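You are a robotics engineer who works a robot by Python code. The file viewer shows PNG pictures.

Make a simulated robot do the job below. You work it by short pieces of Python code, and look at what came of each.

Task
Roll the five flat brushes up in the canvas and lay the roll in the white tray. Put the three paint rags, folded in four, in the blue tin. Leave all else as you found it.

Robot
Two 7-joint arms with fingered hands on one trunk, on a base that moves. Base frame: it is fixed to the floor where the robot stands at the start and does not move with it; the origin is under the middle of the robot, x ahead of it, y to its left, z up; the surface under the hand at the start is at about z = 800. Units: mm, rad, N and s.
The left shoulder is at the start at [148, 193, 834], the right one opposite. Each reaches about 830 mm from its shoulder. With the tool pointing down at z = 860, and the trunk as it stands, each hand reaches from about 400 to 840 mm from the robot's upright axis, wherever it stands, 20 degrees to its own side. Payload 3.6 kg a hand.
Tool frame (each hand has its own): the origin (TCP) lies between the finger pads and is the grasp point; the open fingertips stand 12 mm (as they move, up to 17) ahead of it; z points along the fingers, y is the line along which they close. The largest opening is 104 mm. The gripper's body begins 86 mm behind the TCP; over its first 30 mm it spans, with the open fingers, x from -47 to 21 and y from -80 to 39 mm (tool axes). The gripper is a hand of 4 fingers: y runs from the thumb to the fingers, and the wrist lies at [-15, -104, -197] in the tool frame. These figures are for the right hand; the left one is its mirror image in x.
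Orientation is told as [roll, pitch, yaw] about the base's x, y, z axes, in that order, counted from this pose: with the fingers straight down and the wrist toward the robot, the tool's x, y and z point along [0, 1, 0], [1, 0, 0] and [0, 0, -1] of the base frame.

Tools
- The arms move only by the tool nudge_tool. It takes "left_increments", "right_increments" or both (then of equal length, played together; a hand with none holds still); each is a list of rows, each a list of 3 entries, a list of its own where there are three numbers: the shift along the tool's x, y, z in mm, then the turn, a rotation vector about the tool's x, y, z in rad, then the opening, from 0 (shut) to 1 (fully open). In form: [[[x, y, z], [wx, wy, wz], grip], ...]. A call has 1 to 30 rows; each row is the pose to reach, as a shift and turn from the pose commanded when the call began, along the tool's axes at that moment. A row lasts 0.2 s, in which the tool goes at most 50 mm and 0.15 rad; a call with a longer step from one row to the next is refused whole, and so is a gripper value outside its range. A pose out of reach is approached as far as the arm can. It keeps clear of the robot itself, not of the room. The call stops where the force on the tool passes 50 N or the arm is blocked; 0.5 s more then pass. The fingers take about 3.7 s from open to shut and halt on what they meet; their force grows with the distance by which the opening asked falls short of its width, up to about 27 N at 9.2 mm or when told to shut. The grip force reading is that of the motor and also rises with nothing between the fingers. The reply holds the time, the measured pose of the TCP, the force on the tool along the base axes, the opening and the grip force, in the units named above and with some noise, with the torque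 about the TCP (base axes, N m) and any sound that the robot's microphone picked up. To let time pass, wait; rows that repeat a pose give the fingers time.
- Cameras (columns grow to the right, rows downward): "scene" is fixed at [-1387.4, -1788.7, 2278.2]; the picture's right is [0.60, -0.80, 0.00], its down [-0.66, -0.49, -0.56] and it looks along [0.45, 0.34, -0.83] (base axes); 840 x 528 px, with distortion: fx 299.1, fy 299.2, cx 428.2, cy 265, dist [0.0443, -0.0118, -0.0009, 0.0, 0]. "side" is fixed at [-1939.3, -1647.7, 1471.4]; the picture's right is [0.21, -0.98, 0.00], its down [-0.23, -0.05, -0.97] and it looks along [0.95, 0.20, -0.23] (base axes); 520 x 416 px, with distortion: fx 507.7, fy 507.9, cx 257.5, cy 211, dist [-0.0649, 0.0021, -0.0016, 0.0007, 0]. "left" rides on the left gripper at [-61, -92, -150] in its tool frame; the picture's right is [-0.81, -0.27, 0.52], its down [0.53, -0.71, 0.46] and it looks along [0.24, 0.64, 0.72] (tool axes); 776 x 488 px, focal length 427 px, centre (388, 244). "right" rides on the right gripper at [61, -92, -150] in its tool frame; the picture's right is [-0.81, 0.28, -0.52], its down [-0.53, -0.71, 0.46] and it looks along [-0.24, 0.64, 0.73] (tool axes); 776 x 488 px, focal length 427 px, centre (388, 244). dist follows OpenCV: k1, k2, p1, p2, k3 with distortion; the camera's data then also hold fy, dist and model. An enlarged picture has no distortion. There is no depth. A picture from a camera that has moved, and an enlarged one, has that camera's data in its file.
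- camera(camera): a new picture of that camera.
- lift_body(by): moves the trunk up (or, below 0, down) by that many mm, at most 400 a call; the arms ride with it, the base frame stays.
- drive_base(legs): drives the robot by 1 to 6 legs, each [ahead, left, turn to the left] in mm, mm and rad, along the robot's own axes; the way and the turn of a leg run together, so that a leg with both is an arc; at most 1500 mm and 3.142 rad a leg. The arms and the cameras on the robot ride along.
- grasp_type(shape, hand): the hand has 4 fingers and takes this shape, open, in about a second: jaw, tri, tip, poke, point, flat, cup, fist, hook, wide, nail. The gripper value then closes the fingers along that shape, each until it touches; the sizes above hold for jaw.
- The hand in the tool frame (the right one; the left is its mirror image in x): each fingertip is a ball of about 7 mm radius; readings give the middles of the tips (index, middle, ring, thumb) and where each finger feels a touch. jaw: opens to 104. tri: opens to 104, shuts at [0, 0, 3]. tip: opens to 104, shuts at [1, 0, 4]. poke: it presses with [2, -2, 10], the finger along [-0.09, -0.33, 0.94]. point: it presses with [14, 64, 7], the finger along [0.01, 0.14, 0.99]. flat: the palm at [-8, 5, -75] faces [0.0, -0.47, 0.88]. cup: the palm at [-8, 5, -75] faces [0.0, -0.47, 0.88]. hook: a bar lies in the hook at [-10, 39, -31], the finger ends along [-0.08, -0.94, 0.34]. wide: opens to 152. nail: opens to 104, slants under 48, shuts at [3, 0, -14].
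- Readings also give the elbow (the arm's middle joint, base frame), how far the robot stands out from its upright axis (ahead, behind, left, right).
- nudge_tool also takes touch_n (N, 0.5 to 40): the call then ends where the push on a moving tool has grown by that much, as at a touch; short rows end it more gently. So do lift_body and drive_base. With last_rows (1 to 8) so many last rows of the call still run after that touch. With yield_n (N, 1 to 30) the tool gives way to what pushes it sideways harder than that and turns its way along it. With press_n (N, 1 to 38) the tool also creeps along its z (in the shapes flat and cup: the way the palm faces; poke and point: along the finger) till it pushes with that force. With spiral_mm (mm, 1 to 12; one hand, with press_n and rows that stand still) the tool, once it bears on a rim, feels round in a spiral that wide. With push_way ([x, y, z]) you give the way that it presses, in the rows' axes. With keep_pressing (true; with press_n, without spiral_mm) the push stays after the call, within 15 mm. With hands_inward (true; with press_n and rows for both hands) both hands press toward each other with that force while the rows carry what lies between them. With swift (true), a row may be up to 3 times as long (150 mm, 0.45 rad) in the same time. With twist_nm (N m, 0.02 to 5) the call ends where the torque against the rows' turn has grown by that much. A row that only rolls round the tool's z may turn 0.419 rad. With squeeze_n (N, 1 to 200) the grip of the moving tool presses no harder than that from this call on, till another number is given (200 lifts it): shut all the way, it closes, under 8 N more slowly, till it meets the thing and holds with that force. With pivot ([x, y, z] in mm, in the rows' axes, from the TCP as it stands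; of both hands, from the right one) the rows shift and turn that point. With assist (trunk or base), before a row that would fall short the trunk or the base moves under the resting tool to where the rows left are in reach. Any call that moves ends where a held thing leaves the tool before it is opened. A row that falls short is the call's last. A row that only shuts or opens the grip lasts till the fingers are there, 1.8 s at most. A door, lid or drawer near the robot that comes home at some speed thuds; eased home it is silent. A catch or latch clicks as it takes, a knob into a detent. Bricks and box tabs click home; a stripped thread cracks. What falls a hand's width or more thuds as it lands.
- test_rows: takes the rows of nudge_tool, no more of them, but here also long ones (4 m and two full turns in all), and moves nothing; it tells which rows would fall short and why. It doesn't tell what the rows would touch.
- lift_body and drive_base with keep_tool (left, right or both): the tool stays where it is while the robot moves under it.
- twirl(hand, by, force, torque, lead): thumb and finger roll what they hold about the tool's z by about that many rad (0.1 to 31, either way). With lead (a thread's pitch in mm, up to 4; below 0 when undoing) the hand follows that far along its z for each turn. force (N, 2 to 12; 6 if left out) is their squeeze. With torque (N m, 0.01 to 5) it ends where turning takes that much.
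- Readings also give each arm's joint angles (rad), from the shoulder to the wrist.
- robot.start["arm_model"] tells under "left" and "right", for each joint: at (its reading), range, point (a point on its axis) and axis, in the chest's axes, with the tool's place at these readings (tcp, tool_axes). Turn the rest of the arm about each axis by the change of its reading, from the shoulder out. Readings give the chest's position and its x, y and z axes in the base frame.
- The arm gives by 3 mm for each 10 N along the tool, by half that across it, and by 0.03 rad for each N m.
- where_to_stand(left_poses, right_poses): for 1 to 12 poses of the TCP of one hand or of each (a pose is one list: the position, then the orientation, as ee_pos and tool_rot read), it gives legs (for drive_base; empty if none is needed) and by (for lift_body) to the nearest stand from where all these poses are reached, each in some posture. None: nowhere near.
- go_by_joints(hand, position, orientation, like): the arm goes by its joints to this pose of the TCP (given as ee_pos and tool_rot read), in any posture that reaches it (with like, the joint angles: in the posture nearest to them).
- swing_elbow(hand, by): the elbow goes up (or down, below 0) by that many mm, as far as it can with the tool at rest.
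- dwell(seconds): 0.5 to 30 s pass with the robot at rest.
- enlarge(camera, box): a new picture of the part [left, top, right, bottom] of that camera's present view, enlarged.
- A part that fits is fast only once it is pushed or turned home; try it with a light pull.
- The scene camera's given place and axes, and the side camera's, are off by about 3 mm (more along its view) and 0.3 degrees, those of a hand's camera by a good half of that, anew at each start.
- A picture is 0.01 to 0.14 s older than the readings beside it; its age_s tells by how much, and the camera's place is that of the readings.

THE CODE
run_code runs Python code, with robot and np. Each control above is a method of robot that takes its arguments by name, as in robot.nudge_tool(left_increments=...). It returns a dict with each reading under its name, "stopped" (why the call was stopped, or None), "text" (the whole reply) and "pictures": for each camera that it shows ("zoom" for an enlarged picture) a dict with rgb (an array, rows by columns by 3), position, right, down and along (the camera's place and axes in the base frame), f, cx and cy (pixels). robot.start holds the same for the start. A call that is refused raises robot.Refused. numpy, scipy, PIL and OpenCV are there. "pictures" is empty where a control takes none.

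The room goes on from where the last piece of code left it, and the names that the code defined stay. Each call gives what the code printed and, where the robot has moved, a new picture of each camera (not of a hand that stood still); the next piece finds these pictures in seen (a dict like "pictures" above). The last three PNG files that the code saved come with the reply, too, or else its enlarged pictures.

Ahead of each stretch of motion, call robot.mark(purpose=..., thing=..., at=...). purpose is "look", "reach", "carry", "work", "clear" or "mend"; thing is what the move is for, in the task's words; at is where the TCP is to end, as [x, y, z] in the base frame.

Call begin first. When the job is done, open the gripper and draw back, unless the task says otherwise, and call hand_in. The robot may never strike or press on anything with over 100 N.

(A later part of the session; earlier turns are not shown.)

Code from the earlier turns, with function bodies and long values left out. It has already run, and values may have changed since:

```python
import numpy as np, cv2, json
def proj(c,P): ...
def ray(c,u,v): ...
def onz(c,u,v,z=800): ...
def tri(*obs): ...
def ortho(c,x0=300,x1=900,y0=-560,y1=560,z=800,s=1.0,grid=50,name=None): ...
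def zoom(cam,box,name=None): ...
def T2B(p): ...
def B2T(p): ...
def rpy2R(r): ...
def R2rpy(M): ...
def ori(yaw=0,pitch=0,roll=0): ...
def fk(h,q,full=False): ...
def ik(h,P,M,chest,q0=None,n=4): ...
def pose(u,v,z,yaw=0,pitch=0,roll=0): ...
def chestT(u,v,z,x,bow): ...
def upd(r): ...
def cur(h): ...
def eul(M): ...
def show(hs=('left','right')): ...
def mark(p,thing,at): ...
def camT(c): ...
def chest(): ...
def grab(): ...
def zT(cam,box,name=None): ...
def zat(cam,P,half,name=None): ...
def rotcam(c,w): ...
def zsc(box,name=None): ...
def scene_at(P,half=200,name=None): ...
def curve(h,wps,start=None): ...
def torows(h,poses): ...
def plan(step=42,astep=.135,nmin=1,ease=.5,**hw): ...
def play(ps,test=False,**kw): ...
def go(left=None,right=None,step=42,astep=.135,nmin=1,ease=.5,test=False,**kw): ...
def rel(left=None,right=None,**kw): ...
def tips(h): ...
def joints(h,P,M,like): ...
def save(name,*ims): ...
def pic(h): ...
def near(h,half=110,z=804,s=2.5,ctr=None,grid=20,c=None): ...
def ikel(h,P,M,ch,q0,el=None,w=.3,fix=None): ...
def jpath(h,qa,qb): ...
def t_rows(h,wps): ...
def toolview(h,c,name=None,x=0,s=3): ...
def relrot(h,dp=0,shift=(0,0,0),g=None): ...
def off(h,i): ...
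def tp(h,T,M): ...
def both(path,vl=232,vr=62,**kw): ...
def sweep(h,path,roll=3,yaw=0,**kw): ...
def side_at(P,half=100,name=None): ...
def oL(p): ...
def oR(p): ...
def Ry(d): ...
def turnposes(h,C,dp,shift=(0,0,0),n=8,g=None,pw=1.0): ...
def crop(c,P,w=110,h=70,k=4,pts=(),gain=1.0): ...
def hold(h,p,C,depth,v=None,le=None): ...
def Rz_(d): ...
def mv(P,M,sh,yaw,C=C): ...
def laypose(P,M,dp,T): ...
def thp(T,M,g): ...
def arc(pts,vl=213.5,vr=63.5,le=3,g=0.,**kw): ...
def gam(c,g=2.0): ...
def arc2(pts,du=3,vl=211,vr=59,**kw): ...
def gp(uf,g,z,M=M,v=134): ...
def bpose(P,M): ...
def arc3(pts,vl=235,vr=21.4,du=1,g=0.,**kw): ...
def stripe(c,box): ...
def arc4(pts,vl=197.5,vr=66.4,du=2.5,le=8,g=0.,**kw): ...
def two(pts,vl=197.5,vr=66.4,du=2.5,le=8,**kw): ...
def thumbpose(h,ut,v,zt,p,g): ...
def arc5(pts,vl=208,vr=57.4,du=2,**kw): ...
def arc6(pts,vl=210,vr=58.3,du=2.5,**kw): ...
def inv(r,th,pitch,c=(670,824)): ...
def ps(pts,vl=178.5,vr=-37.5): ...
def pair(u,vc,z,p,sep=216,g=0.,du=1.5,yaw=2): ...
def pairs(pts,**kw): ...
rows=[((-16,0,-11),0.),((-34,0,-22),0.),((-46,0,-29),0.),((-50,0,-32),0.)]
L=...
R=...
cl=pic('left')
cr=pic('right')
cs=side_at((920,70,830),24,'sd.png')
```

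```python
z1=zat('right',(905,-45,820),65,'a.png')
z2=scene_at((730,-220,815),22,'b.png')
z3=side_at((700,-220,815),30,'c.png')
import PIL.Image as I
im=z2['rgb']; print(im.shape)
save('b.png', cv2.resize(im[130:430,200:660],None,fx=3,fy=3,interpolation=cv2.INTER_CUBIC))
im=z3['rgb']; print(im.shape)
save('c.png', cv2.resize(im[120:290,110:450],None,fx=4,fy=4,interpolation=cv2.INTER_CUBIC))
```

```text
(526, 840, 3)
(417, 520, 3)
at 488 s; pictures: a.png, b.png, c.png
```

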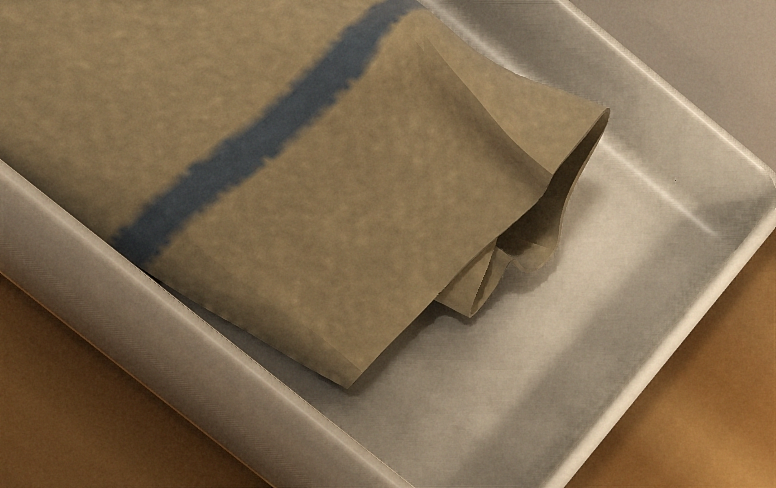

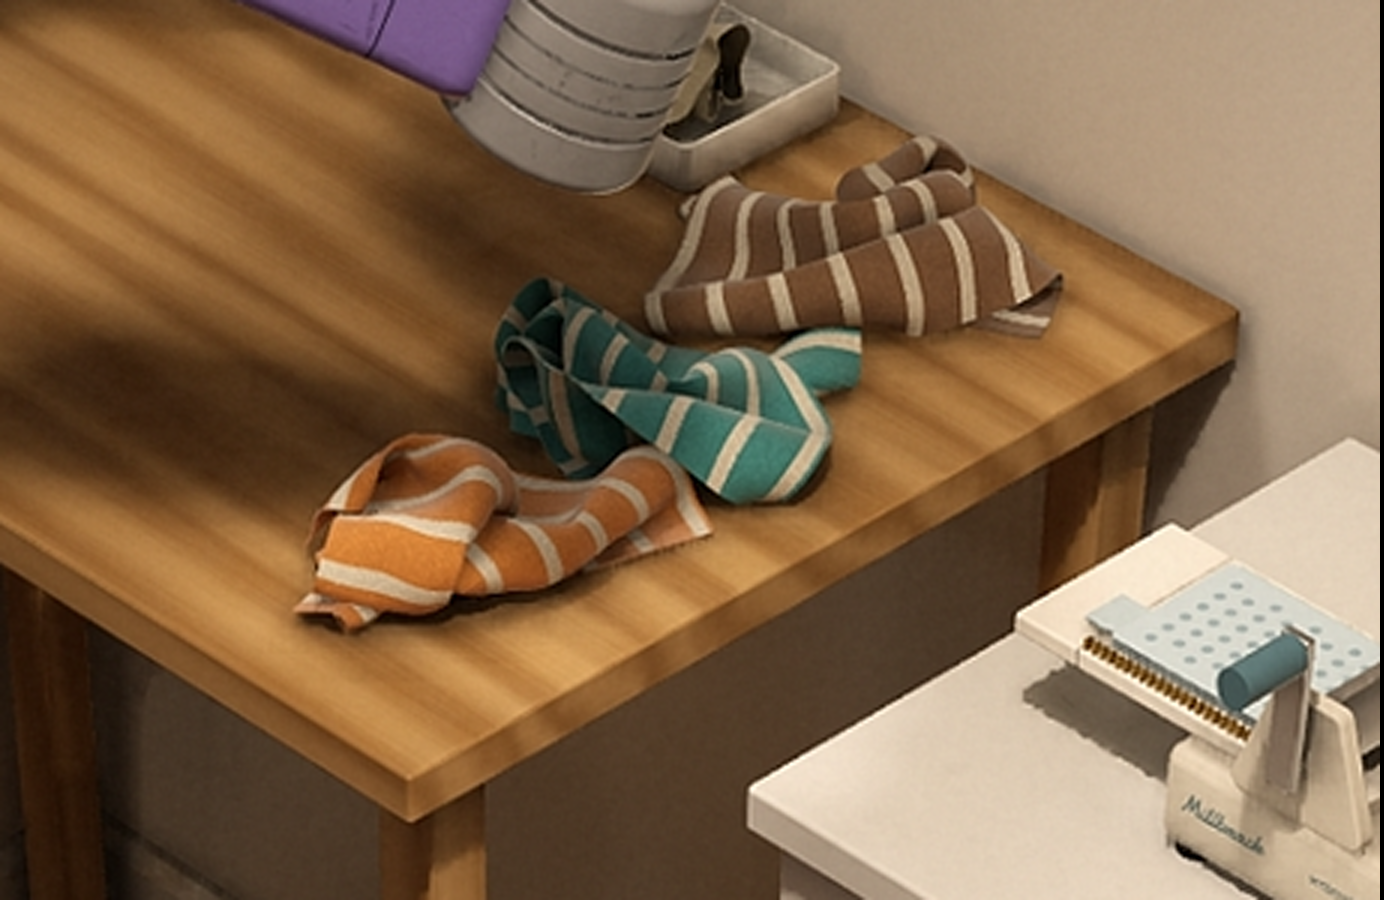

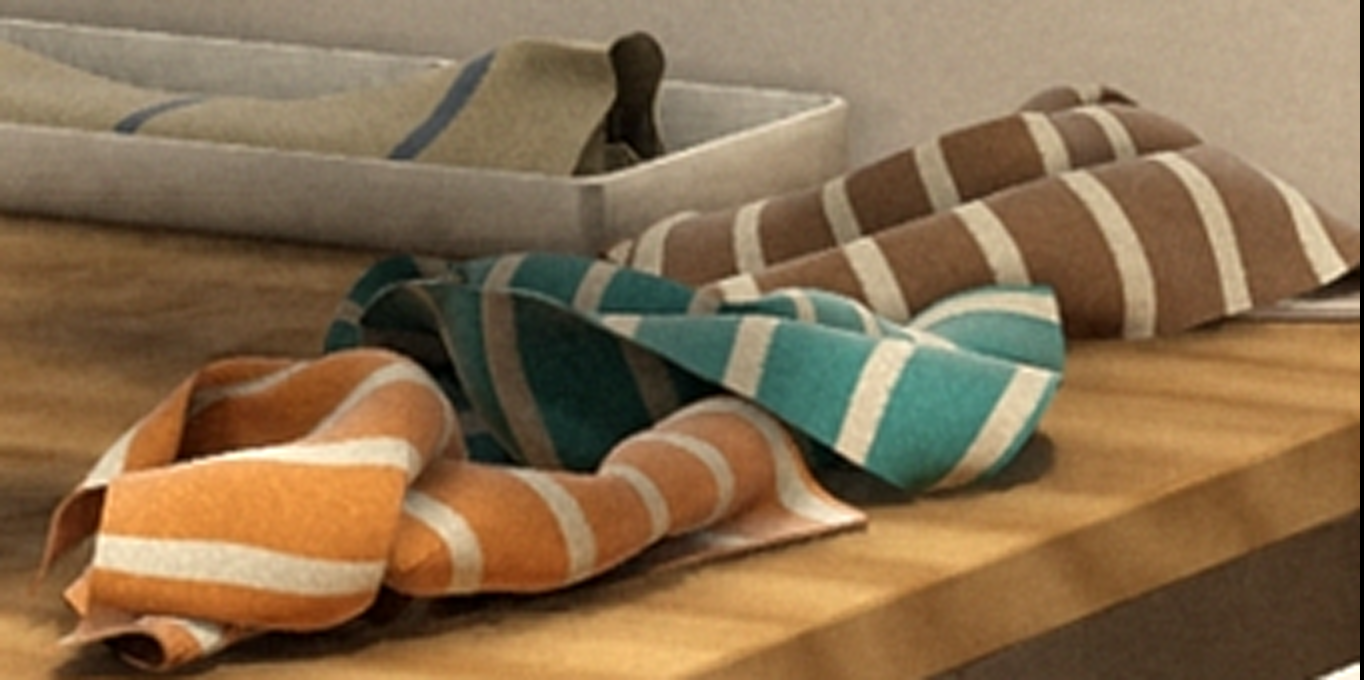

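```python
def b2(x,y): return (z2,200+x/3,130+y/3)
def c2(x,y): return (z3,110+x/4,120+y/4)
for n,a,b in [('o1',(712,535),(865,522)),('o2',(293,611),(58,645)),('o3',(308,548),(38,585)),('o4',(333,515),(108,485)),('t1',(862,330),(1053,285)),('t2',(830,435),(1060,375)),('t3',(730,503),(905,490)),('b1',(680,212),(603,258)),('b2',(645,298),(700,295))]:
    p,e=tri(b2(*a),c2(*b)); print(n,p.round(0),np.round(e,1))
print(onz(*b2(1045,337),802).round(0))
CAMP={'right':np.array([61,-92,-150.]),'left':np.array([-61,-92,-150.])}
def predcam(h,P,M):
    c=pic(h); P0,M0=cur(h)
    d=dict(c); R=M@M0.T
    d['position']=np.array(P,float)+R@(c['position']-P0)
    for k in('right','down','along'): d[k]=R@c[k]
    return d
for P,M in [((690,-300,960),ori(0,20,0)),((660,-330,960),ori(0,25,0)),((680,-300,930),ori(-20,25,0))]:
    d=predcam('right',P,M)
    print(P,[proj(d,q)[0].round(0).tolist() for q in [(500,-200,810),(520,-290,810),(690,-290,802),(660,-170,820),(830,-130,820)]])
```

```text
o1 [ 678. -303.  800.] [0.5 0.5]
o2 [ 488. -230.  809.] [0.5 0.5]
o3 [ 525. -197.  811.] [1. 1.]
o4 [ 524. -218.  836.] [0. 0.]
t1 [ 821. -256.  821.] [0.2 0.2]
t2 [ 752. -305.  818.] [0.2 0.2]
t3 [ 698. -297.  803.] [1.9 1.9]
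b1 [ 843. -111.  811.] [0.7 0.7]
b2 [ 753. -194.  832.] [10.2 10.2]
[ 904. -296.  802.]
(690, -300, 960) [[-37.0, 559.0], [149.0, 576.0], [293.0, 322.0], [107.0, 270.0], [208.0, 48.0]]
(660, -330, 960) [[-20.0, 447.0], [150.0, 475.0], [289.0, 252.0], [106.0, 190.0], [204.0, -28.0]]
(680, -300, 930) [[80.0, 619.0], [259.0, 572.0], [310.0, 297.0], [95.0, 314.0], [99.0, 20.0]]
at 488 s; pictures: none, as the robot has not moved
```

```python
mark('reach','orange paint rag',(645,-310,965))
r=upd(robot.drive_base(legs=[[-80,0,0]]))
print(r['stopped'], r['robot x, y, heading'] if 'robot x, y, heading' in r else '')
r=go(right=[(np.array([645,-310,965.]),ori(0,22,0),0.4)],step=40)
show(['left','right'])
cr=pic('right')
save('o.png',ortho(cr,440,900,-380,-60,z=815,s=2.6,grid=40))
z1=zat('right',(590,-240,815),150,'a.png')
```

```text
None [188.8, -20.2, -0.182]
left P [710.4 169.8 935.7] ypr [-0.1  0.  -2. ] F [ 0.4 -0.3  0. ] w 35.3 ff 0.1 elb [ 426.8  419.2 1128. ] q [1.31, 0.83, -1.19, 1.92, 0.63, -1.26, 1.08]
right P [ 645.4 -310.   964.9] ypr [-0.1 22.   0.4] F [-0.2 -0.4  0.2] w 42.1 ff 0.1 elb [ 363.4 -455.3 1179. ] q [1.31, 1.16, -1.0, 1.79, 1.21, -1.4, 0.57]
right joints allow a turn about the tool's z of: [2.618, -1.92]
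at 491 s; pictures: scene, right, left, side, o.png, a.png
```

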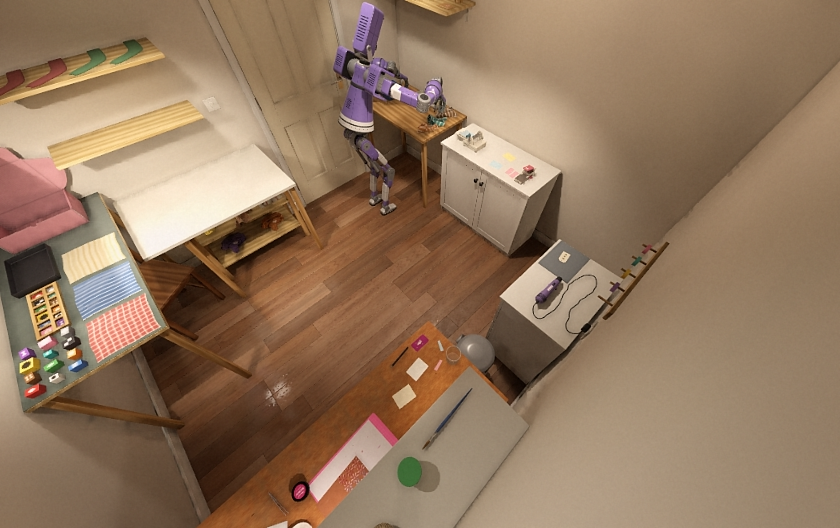

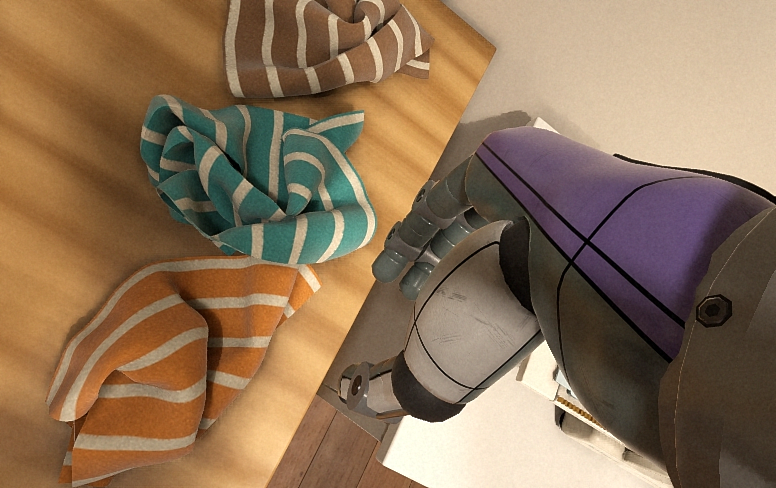

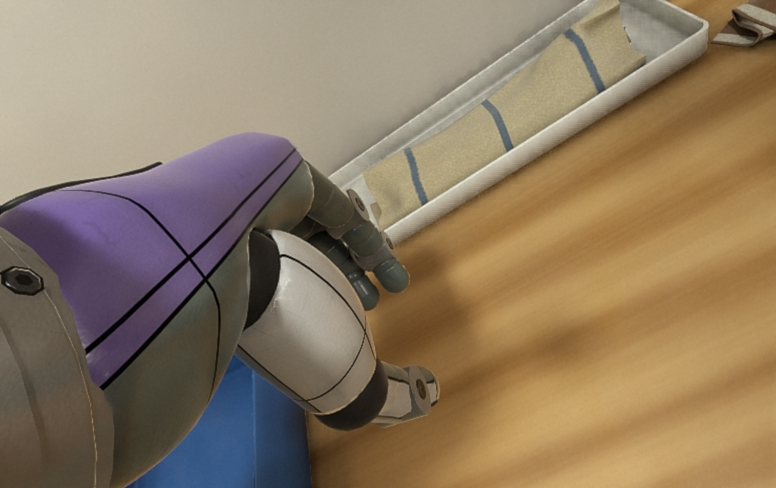

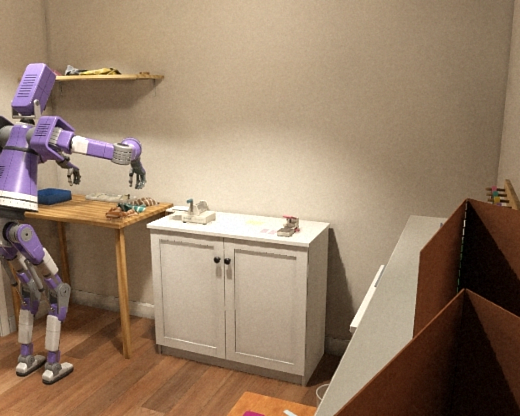

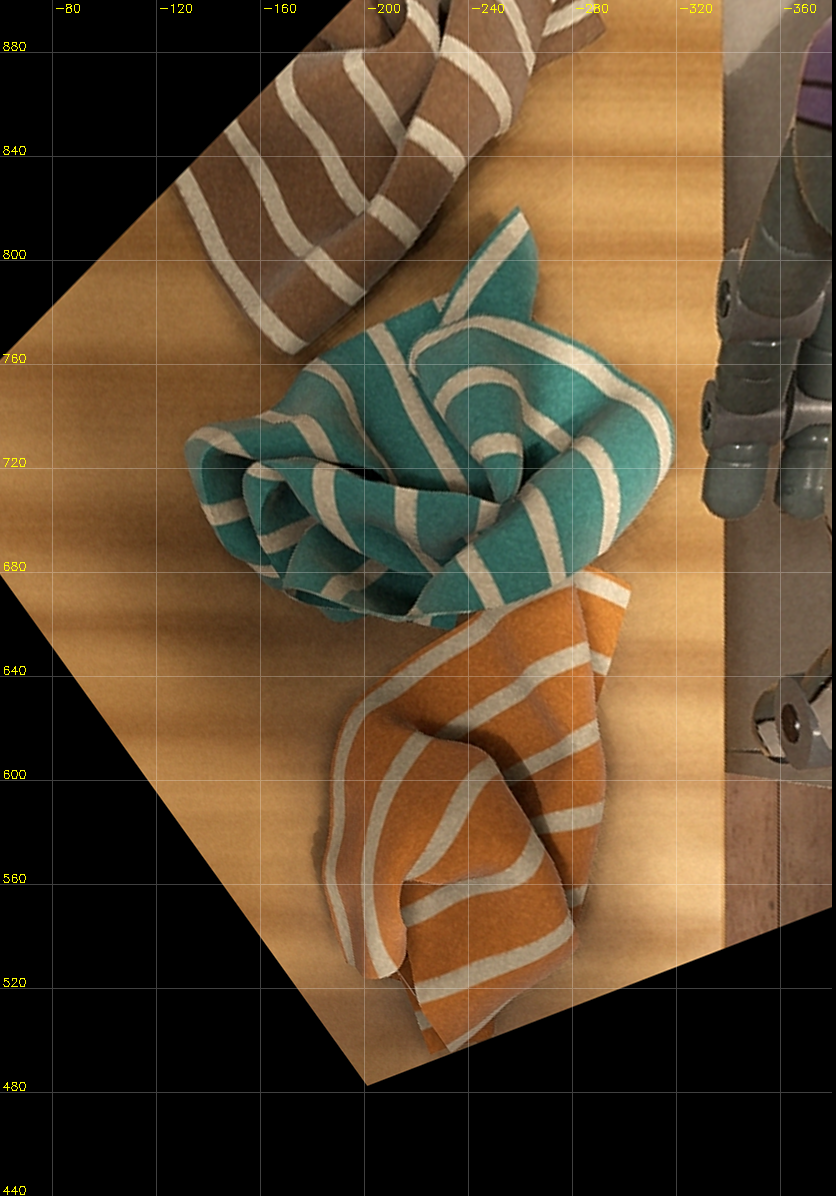

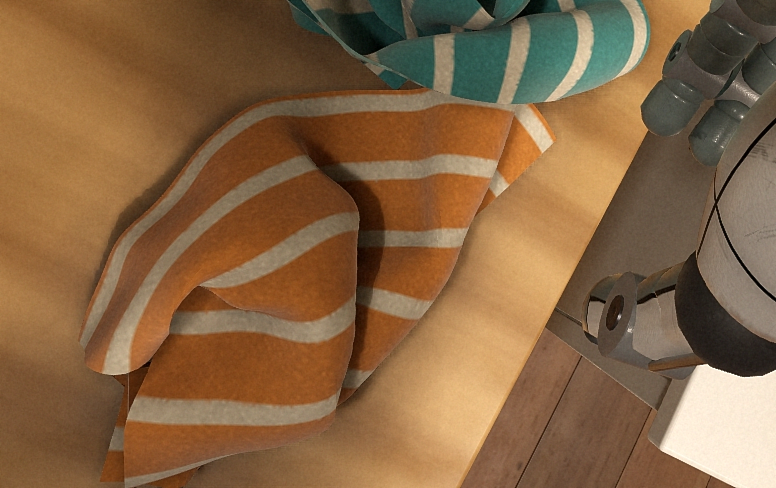

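```python
crO=cr
r=go(right=[(np.array([560,-240,930.]),ori(50,8,0),0.35),(np.array([535,-200,880.]),ori(80,0,0),0.33),(np.array([535,-200,818.]),ori(80,0,0),0.33),(np.array([540,-150,950.]),ori(80,0,0),0.),(np.array([560,0,1070.]),ori(80,0,0),0.),(np.array([560,200,1050.]),ori(80,0,0),0.),(np.array([560,80,900.]),ori(80,0,0),0.),(np.array([560,200,820.]),ori(80,0,0),0.)],test=True)
r=go(left=[(np.array([780,0,900.]),ori(-70,0,0),0.35),(np.array([780,-100,815.]),ori(-80,0,0),0.33),(np.array([790,0,1070.]),ori(-80,0,0),0.),(np.array([790,200,1050.]),ori(-80,0,0),0.),(np.array([790,80,900.]),ori(-80,0,0),0.),(np.array([790,200,820.]),ori(-80,0,0),0.)],test=True)
print(robot.start['arm_model'])
```

```text
54 rows: right hand would fall short: row 20, 21, 22, 23 (row 20: the arm would meet the other arm; short by 46.0 mm and 0.0 rad; another posture of the arm reaches the last pose; with assist the robot looks for a place from which the rows are in reach)
right fingertips at the last pose, as now bent (base frame): [[589.0, 124.0, 812.0], [605.0, 118.0, 812.0], [621.0, 112.0, 816.0], [575.0, 68.0, 814.0]]
60 rows: left hand would fall short: row 12, 13, 14, 30 (row 12: the arm is stretched; short by 32.0 mm and 0.035 rad; the last pose is in reach with the trunk moved by -100.0 mm; with assist the robot looks for a place from which the rows are in reach)
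left fingertips at the last pose, as now bent (base frame): [[807.0, 30.0, 816.0], [824.0, 30.0, 816.0], [840.0, 29.0, 820.0], [814.0, 81.0, 817.0]]
{'left': {'at': [2.85065, 0.70372, -1.02259, 1.63049, 1.45246, -2.0101, 0.86446], 'range': [[-1.15192, 2.96706], [-0.40143, 2.56563], [-2.56563, 2.56563], [0.03491, 2.51327], [-2.86234, 2.86234], [-2.00713, 2.00713], [-3.00197, 3.00197]], 'point': [[20.0, 124.6, 0.0], [20.0, 192.6, 0.0], [40.5, 253.2, 68.4], [78.3, 375.5, 247.7], [51.5, 329.8, 328.5], [-17.7, 195.0, 452.6], [36.9, 195.0, 446.2]], 'axis': [[0.0, -1.0, 0.0], [-0.958, 0.0, 0.2868], [-0.2187, -0.6471, -0.7304], [0.9143, -0.3974, 0.0783], [0.3534, 0.6882, -0.6337], [-0.0886, -0.6497, -0.755], [-0.9931, -0.0003, 0.1169]], 'slides': [False, False, False, False, False, False, False], 'tcp': [197.0, 180.1, 391.8], 'tool_axes': [[-0.0004, 1.0, -0.0008], [0.691, 0.0009, 0.7228], [0.7228, -0.0002, -0.691]]}, 'right': {'at': [0.87354, 2.34171, 0.73775, 1.59942, 2.19266, -1.55247, 0.5126], 'range': [[-1.15192, 2.96706], [-0.40143, 2.56563], [-2.56563, 2.56563], [0.03491, 2.51327], [-2.86234, 2.86234], [-2.00713, 2.00713], [-3.00197, 3.00197]], 'point': [[20.0, -124.6, 0.0], [20.0, -192.6, 0.0], [-30.0, -259.7, 41.9], [-143.6, -402.7, 165.2], [-148.0, -378.2, 258.6], [-124.3, -282.4, 427.7], [-69.7, -282.4, 421.3]], 'axis': [[0.0, -1.0, 0.0], [-0.6421, 0.0, -0.7666], [-0.5342, -0.7173, 0.4474], [-0.8388, 0.5156, -0.1748], [0.1206, 0.4891, 0.8639], [0.0571, -0.8722, 0.4858], [0.9931, -0.0002, -0.1172]], 'slides': [False, False, False, False, False, False, False], 'tcp': [90.4, -267.4, 366.9], 'tool_axes': [[0.0004, 1.0, 0.0014], [0.6913, -0.0013, 0.7226], [0.7226, 0.0007, -0.6913]]}}
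at 491 s; pictures: scene, side
```

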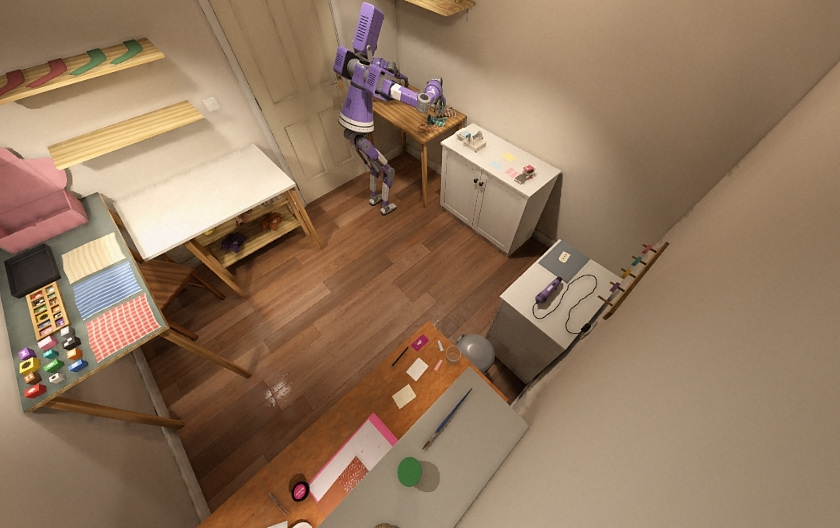

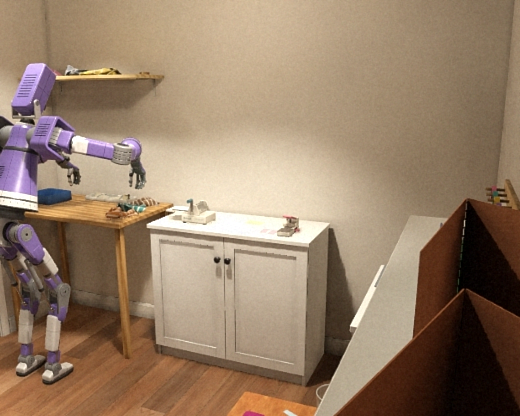

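```python
mark('reach','orange paint rag',(535,-205,885))
r=go(right=[(np.array([575,-250,935.]),ori(45,10,0),0.36),(np.array([535,-205,885.]),ori(78,0,0),0.34)],step=35)
show(['right'])
cr=pic('right')
z1=zat('right',(535,-205,825),75,'a.png')
save('o.png',ortho(cr,460,700,-320,-120,z=820,s=4,grid=20))
```

```text
right P [ 535.2 -205.7  884.1] ypr [78.2  0.2  0. ] F [-0.  -0.3  0.1] w 36.7 ff 0.0 elb [ 308.7 -473.4 1174. ] q [1.0, 1.32, -1.12, 2.04, 1.69, -0.81, -0.9]
right joints allow a turn about the tool's z of: [2.269, -2.967]
at 494 s; pictures: scene, right, side, a.png, o.png
```

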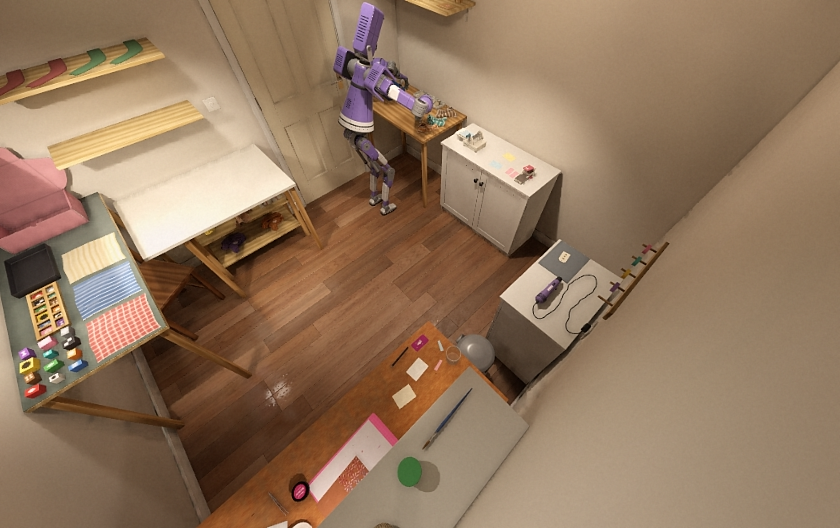

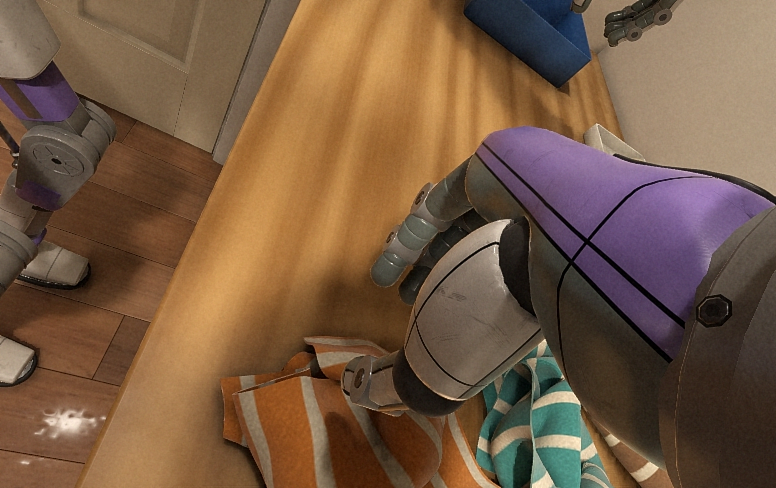

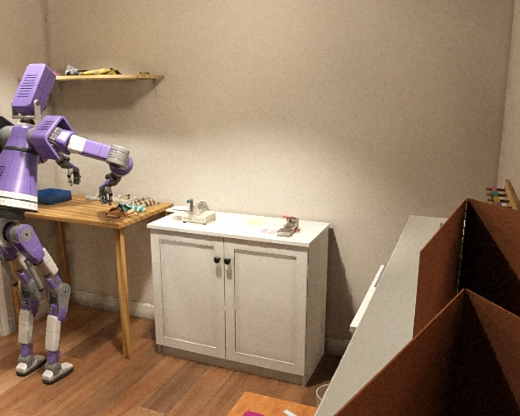

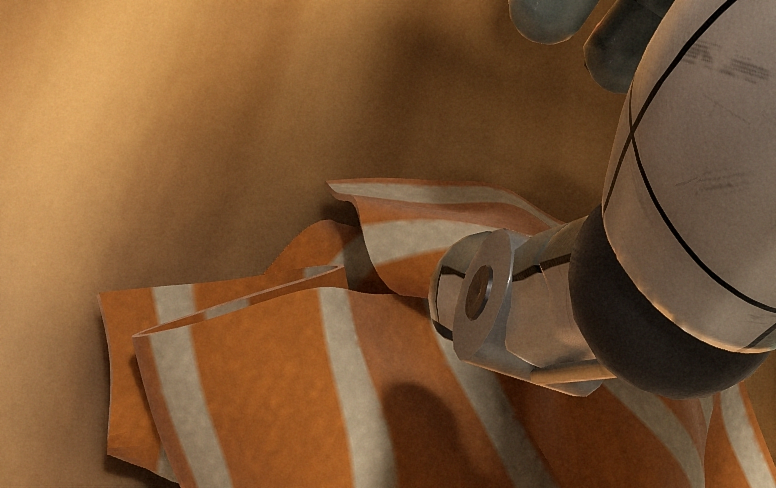

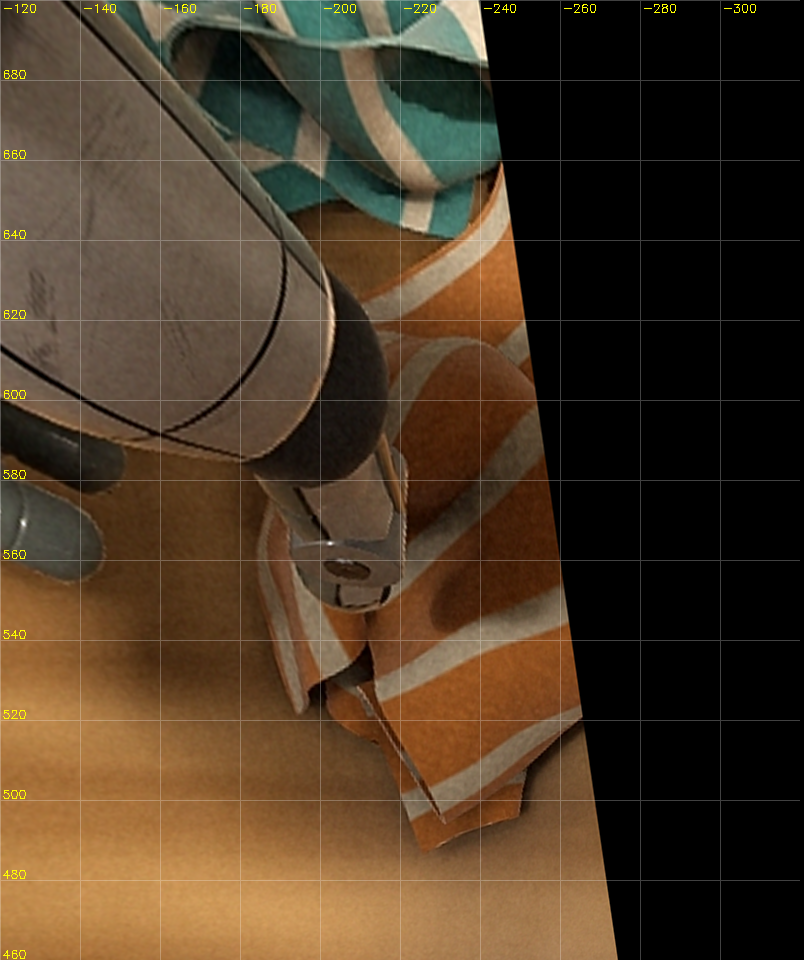

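```python
cs=side_at((535,-205,825),20,'sd.png')
save('h.png', crop(crO,(530,-200,822),60,45,8), crop(z1,(530,-200,822),110,80,4))
print(tri((z1,328,181),c2(38,585)))
print(tri((z1,318,287),c2(108,485)))
print(tri((z1,100,293),c2(58,645)))
print(tri((z1,133,337),c2(90,615)))
print(proj(crO,(523,-196,815)))
```

```text
(array([ 525.9, -192.3,  810.5]), [np.float64(2.1621258176621874), np.float64(2.162125817662332)])
(array([ 519.5, -220.5,  836.8]), [np.float64(0.444992029560192), np.float64(0.4449920295602917)])
(array([ 490.2, -225.1,  808.6]), [np.float64(2.8138946507455613), np.float64(2.813894650745417)])
(array([ 496.3, -231.1,  814.2]), [np.float64(1.3086843199580356), np.float64(1.3086843199580438)])
(array([ 41.3, 413.9]), np.float64(252.77373025045972))
at 494 s; pictures: sd.png, h.png
```

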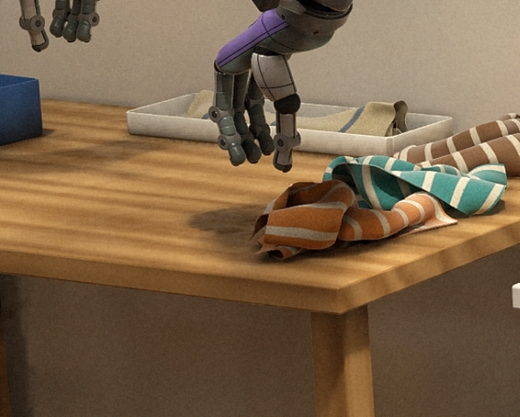

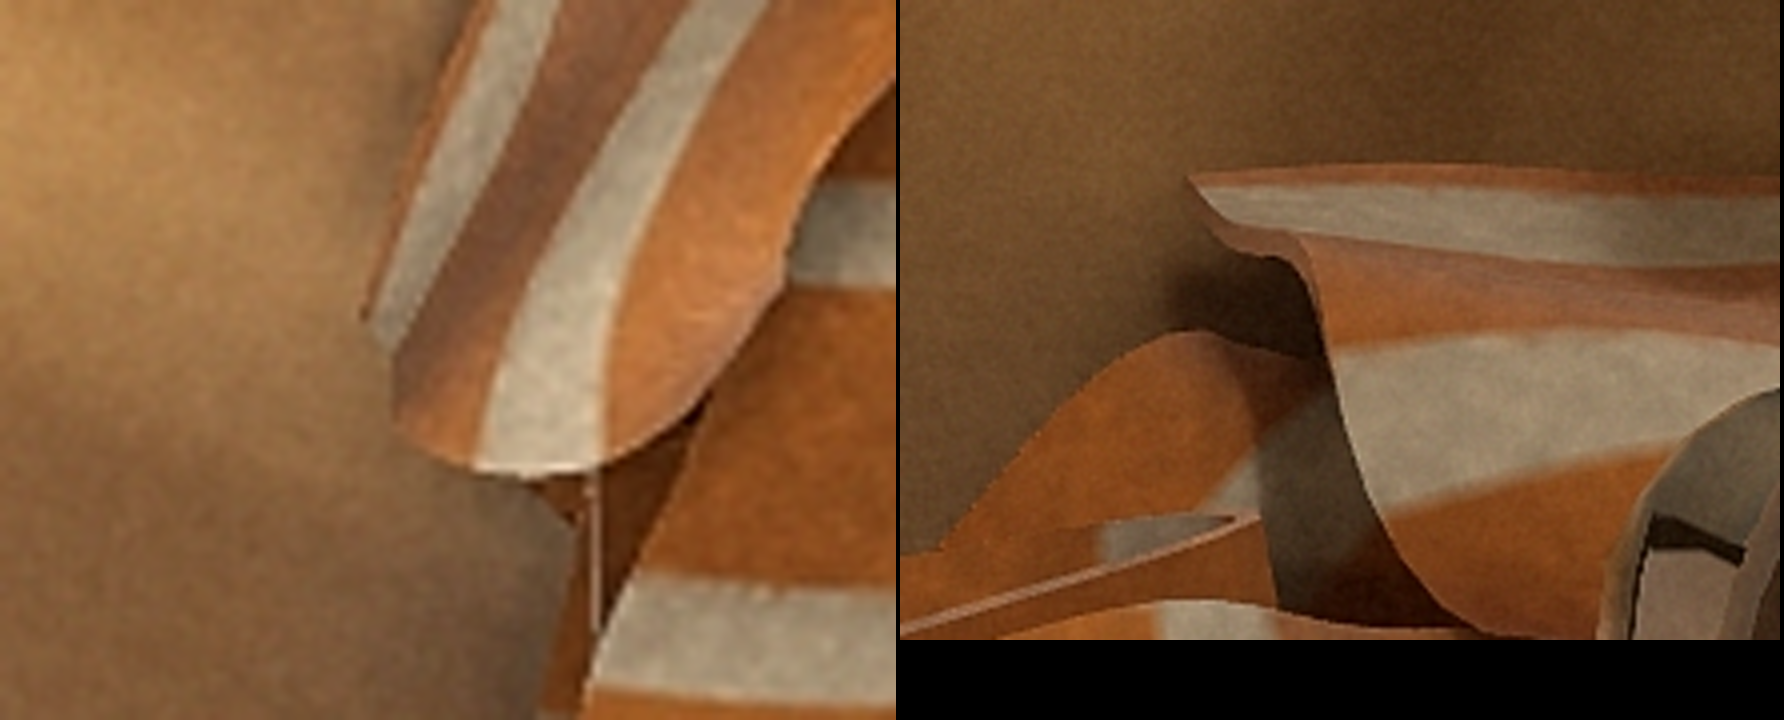

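```python
M=ori(92,0,-48); Pg=np.array([534,-194.5,823.]); zt=M[:,2]
print(zt.round(2))
mark('reach','orange paint rag',Pg)
W=[(Pg-zt*55+np.array([0,0,10]),ori(88,0,-30),0.2),(Pg-zt*28,M,0.15)]
r=go(right=W+[(Pg,M,0.15)],test=True)
r=go(right=W,step=25,squeeze_n=18)
show(['right']); print(tips('right').round(0))
z1=zat('right',(530,-200,825),60,'a.png')
cs=side_at((535,-205,825),20,'sd.png')
```

```text
[ 0.7  0.  -0.7]
11 rows: every row is in reach
right fingertips at the last pose, as now bent (base frame): [[493.0, -263.0, 815.0], [504.0, -264.0, 828.0], [513.0, -264.0, 843.0], [489.0, -313.0, 821.0]]
right P [ 512.7 -195.7  841.4] ypr [ 92.    0.2 -47.9] F [ 3.3 -0.4  0.9] w 13.9 ff 0.1 elb [ 224.1 -477.6 1156. ] q [-0.03, 1.33, -0.59, 2.19, -0.73, -0.08, 0.4]
right joints allow a turn about the tool's z of: [1.571, 0.0]
[[ 511. -183.  834.]
 [ 522. -180.  847.]
 [ 530. -180.  862.]
 [ 516. -208.  839.]]
at 497 s; pictures: scene, right, side, a.png, sd.png
```

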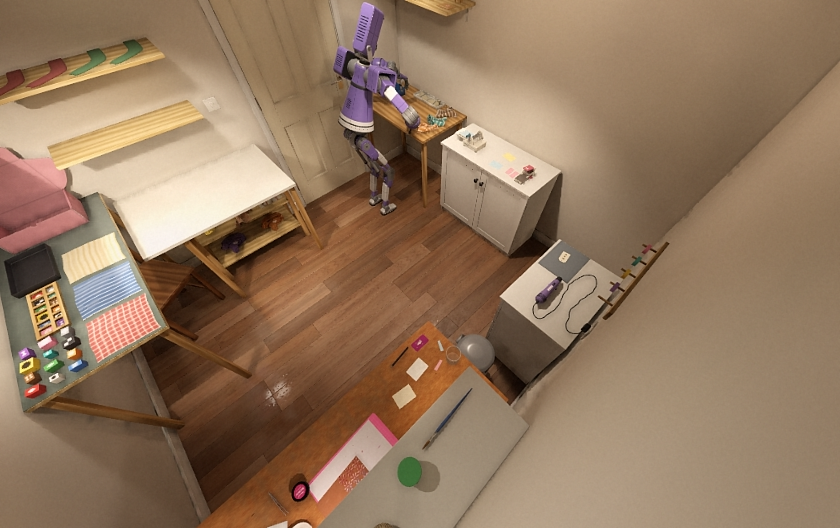

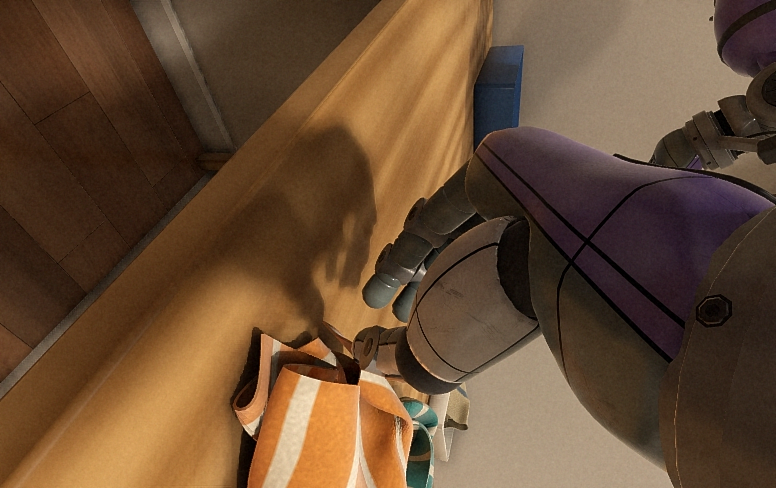

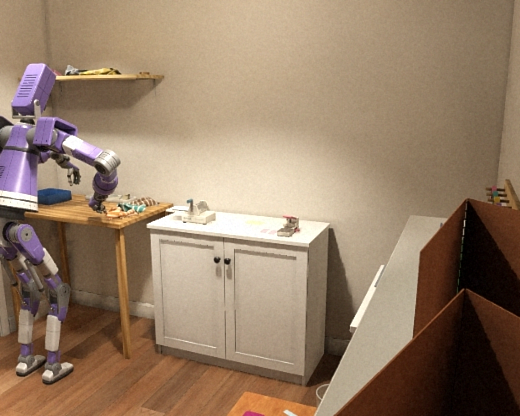

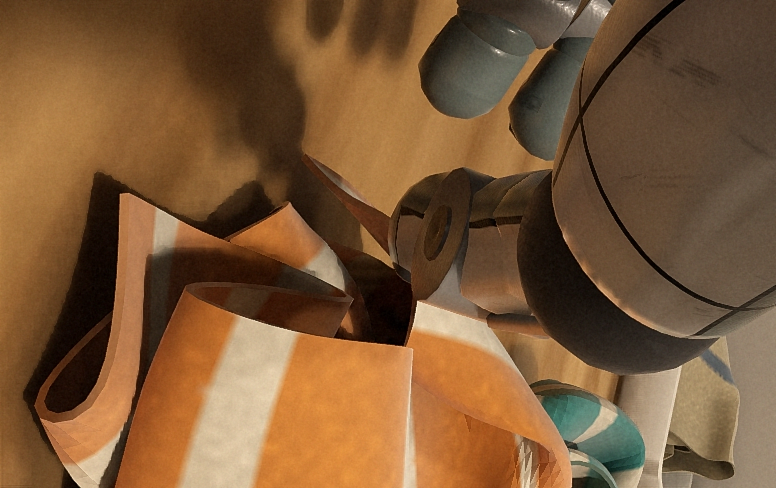

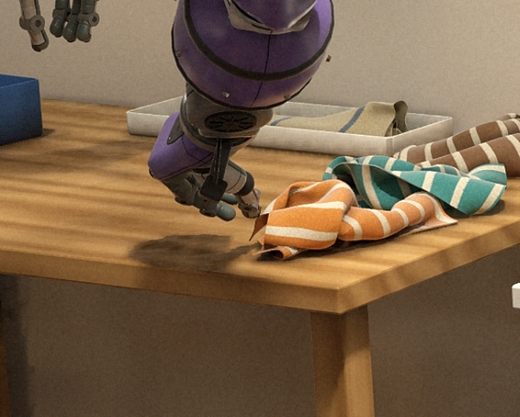

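```python
print(tri((z1,303,152),(cs,251,238)), tri((z1,122,194),(cs,257,256)))
r=go(right=[(np.array([515,-194.5,828.]),M,0.15),(np.array([533,-193.5,823.]),M,0.15)],step=9)
z1=zat('right',(530,-200,825),60,'a.png')
r=rel(right=[((0,0,0),0.),((0,0,0),0.)])
show(['right']); print(tips('right').round(0))
z1=zat('right',(530,-200,825),60,'b.png')
cs=side_at((535,-205,825),20,'sd.png')
```

```text
(array([ 525.8, -191.3,  808.8]), [np.float64(2.696470630270009), np.float64(2.696470630269979)]) (array([ 497.4, -220.2,  802.3]), [np.float64(2.381228570140303), np.float64(2.381228570140247)])
right P [ 532.7 -193.7  822.7] ypr [ 92.    0.2 -47.9] F [ 3.  -0.2  0.6] w 0.0 ff 17.6 elb [ 239.3 -471.8 1137. ] q [0.2, 1.28, -0.8, 2.1, -0.68, -0.06, 0.36]
left_mean force: [0.05, -0.38, -0.21] | right_mean force: [2.9, -0.88, 0.43] | right joints allow a turn about the tool's z of: [1.571, 0.0]
[[ 534. -190.  817.]
 [ 543. -190.  828.]
 [ 552. -193.  844.]
 [ 537. -202.  822.]]
at 500 s; pictures: scene, right, side, a.png, b.png, sd.png
```

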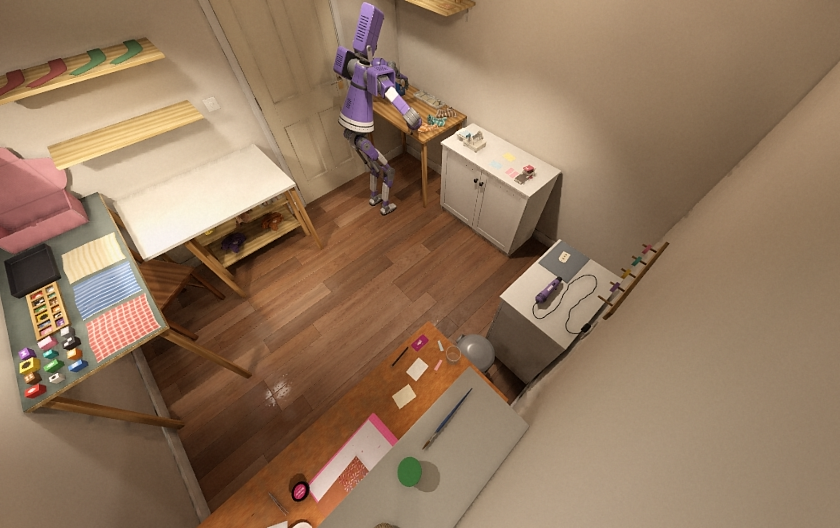

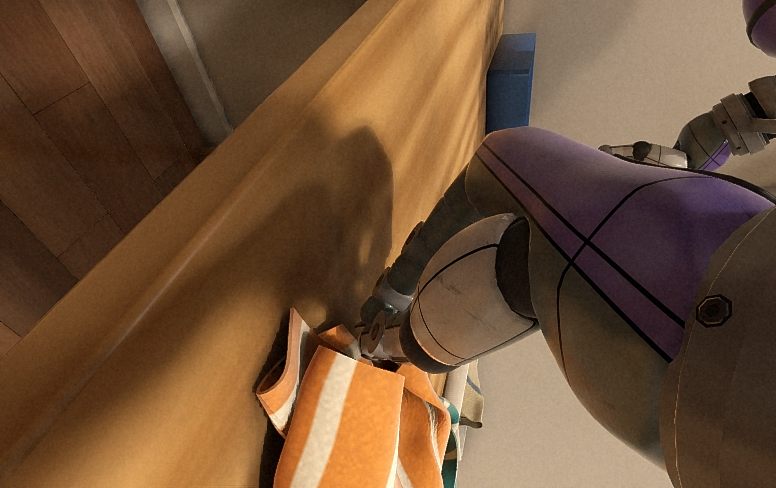

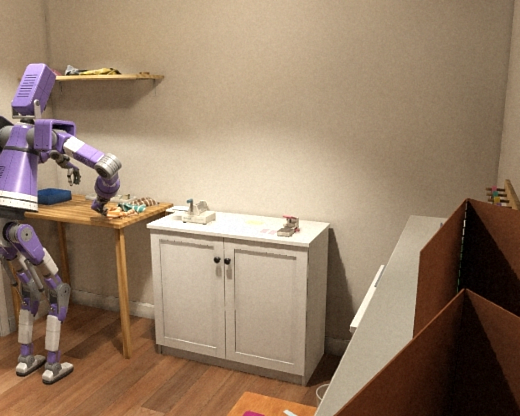

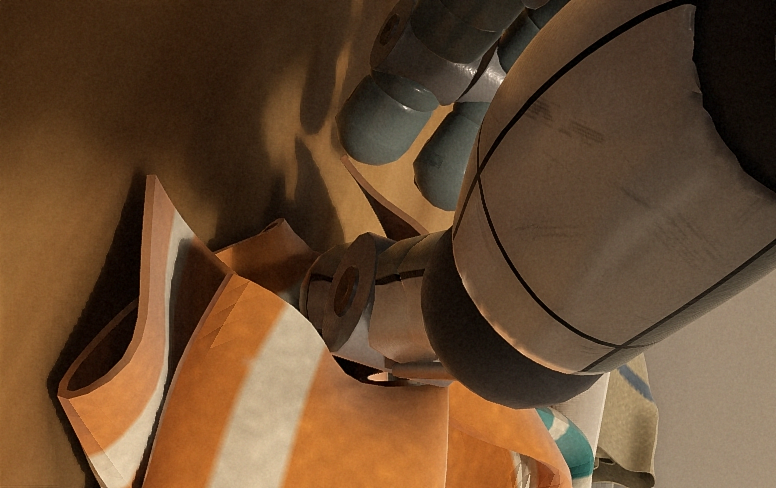

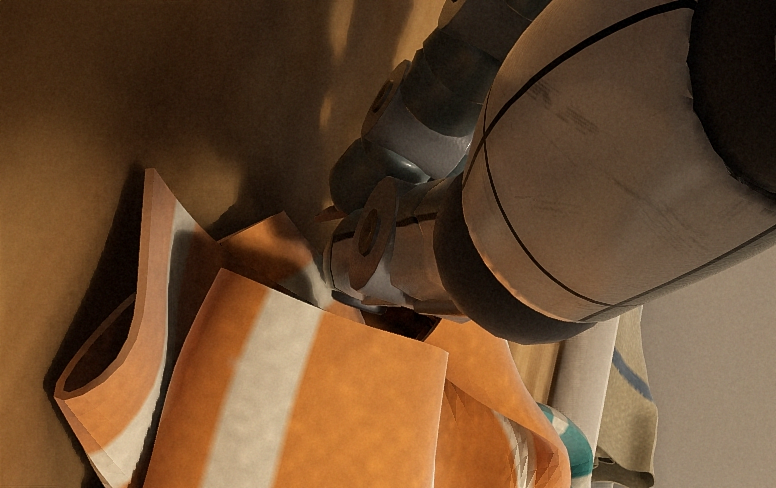

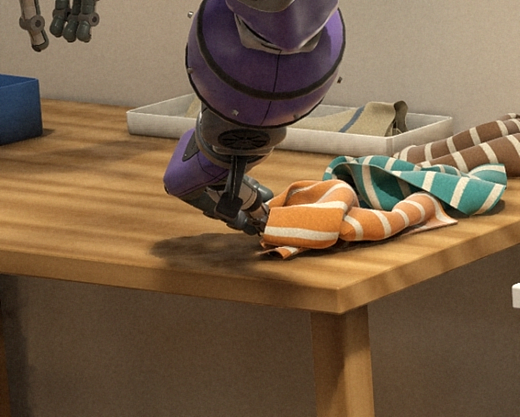

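```python
mark('carry','orange paint rag',(600,-60,1165))
R=[(np.array([533,-186,860.]),ori(90,0,-40),0.),(np.array([545,-160,950.]),ori(85,-5,-20),0.),(np.array([575,-110,1070.]),ori(78,-15,-3),0.),(np.array([600,-60,1165.]),ori(72,-28,8),0.)]
L=[(np.array([660,165,950.]),ori(-25,-15,0),0.35),(np.array([580,120,960.]),ori(-60,-45,0),0.35)]
r=go(L,R,step=36,test=True)
if 'every row' in r['text']:
    r=go(L,R,step=36)
    show(['left','right'])
    cs=side_at((600,-60,990),34,'sd.png')
    cc=scene_at((600,-60,990),300,'sc.png')
```

```text
16 rows: every row is in reach
left fingertips at the last pose, as now bent (base frame): [[594.0, -7.0, 975.0], [610.0, -1.0, 975.0], [624.0, 6.0, 978.0], [587.0, 29.0, 939.0]]
right fingertips at the last pose, as now bent (base frame): [[578.0, -161.0, 1165.0], [591.0, -167.0, 1163.0], [604.0, -179.0, 1163.0], [578.0, -172.0, 1159.0]]
left P [579.8 120.3 960.3] ypr [-60.  -45.   -0.1] F [ 0.4 -0.1 -0.3] w 35.3 ff 0.0 elb [ 290.3  493.9 1137. ] q [0.7, 1.24, -0.99, 2.08, 0.13, 0.29, 0.79]
right P [ 598.7  -60.8 1166.2] ypr [ 72.  -28.3   7.7] F [ 0.7 -1.6 -0.1] w 0.0 ff 17.8 elb [ 382.6 -454.8 1246. ] q [1.86, 1.17, -1.38, 2.07, 2.29, -0.72, -0.61]
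left joints allow a turn about the tool's z of: [4.189, -1.571] | right joints allow a turn about the tool's z of: [3.84, -2.967]
at 506 s; pictures: scene, right, left, side, sd.png, sc.png
```

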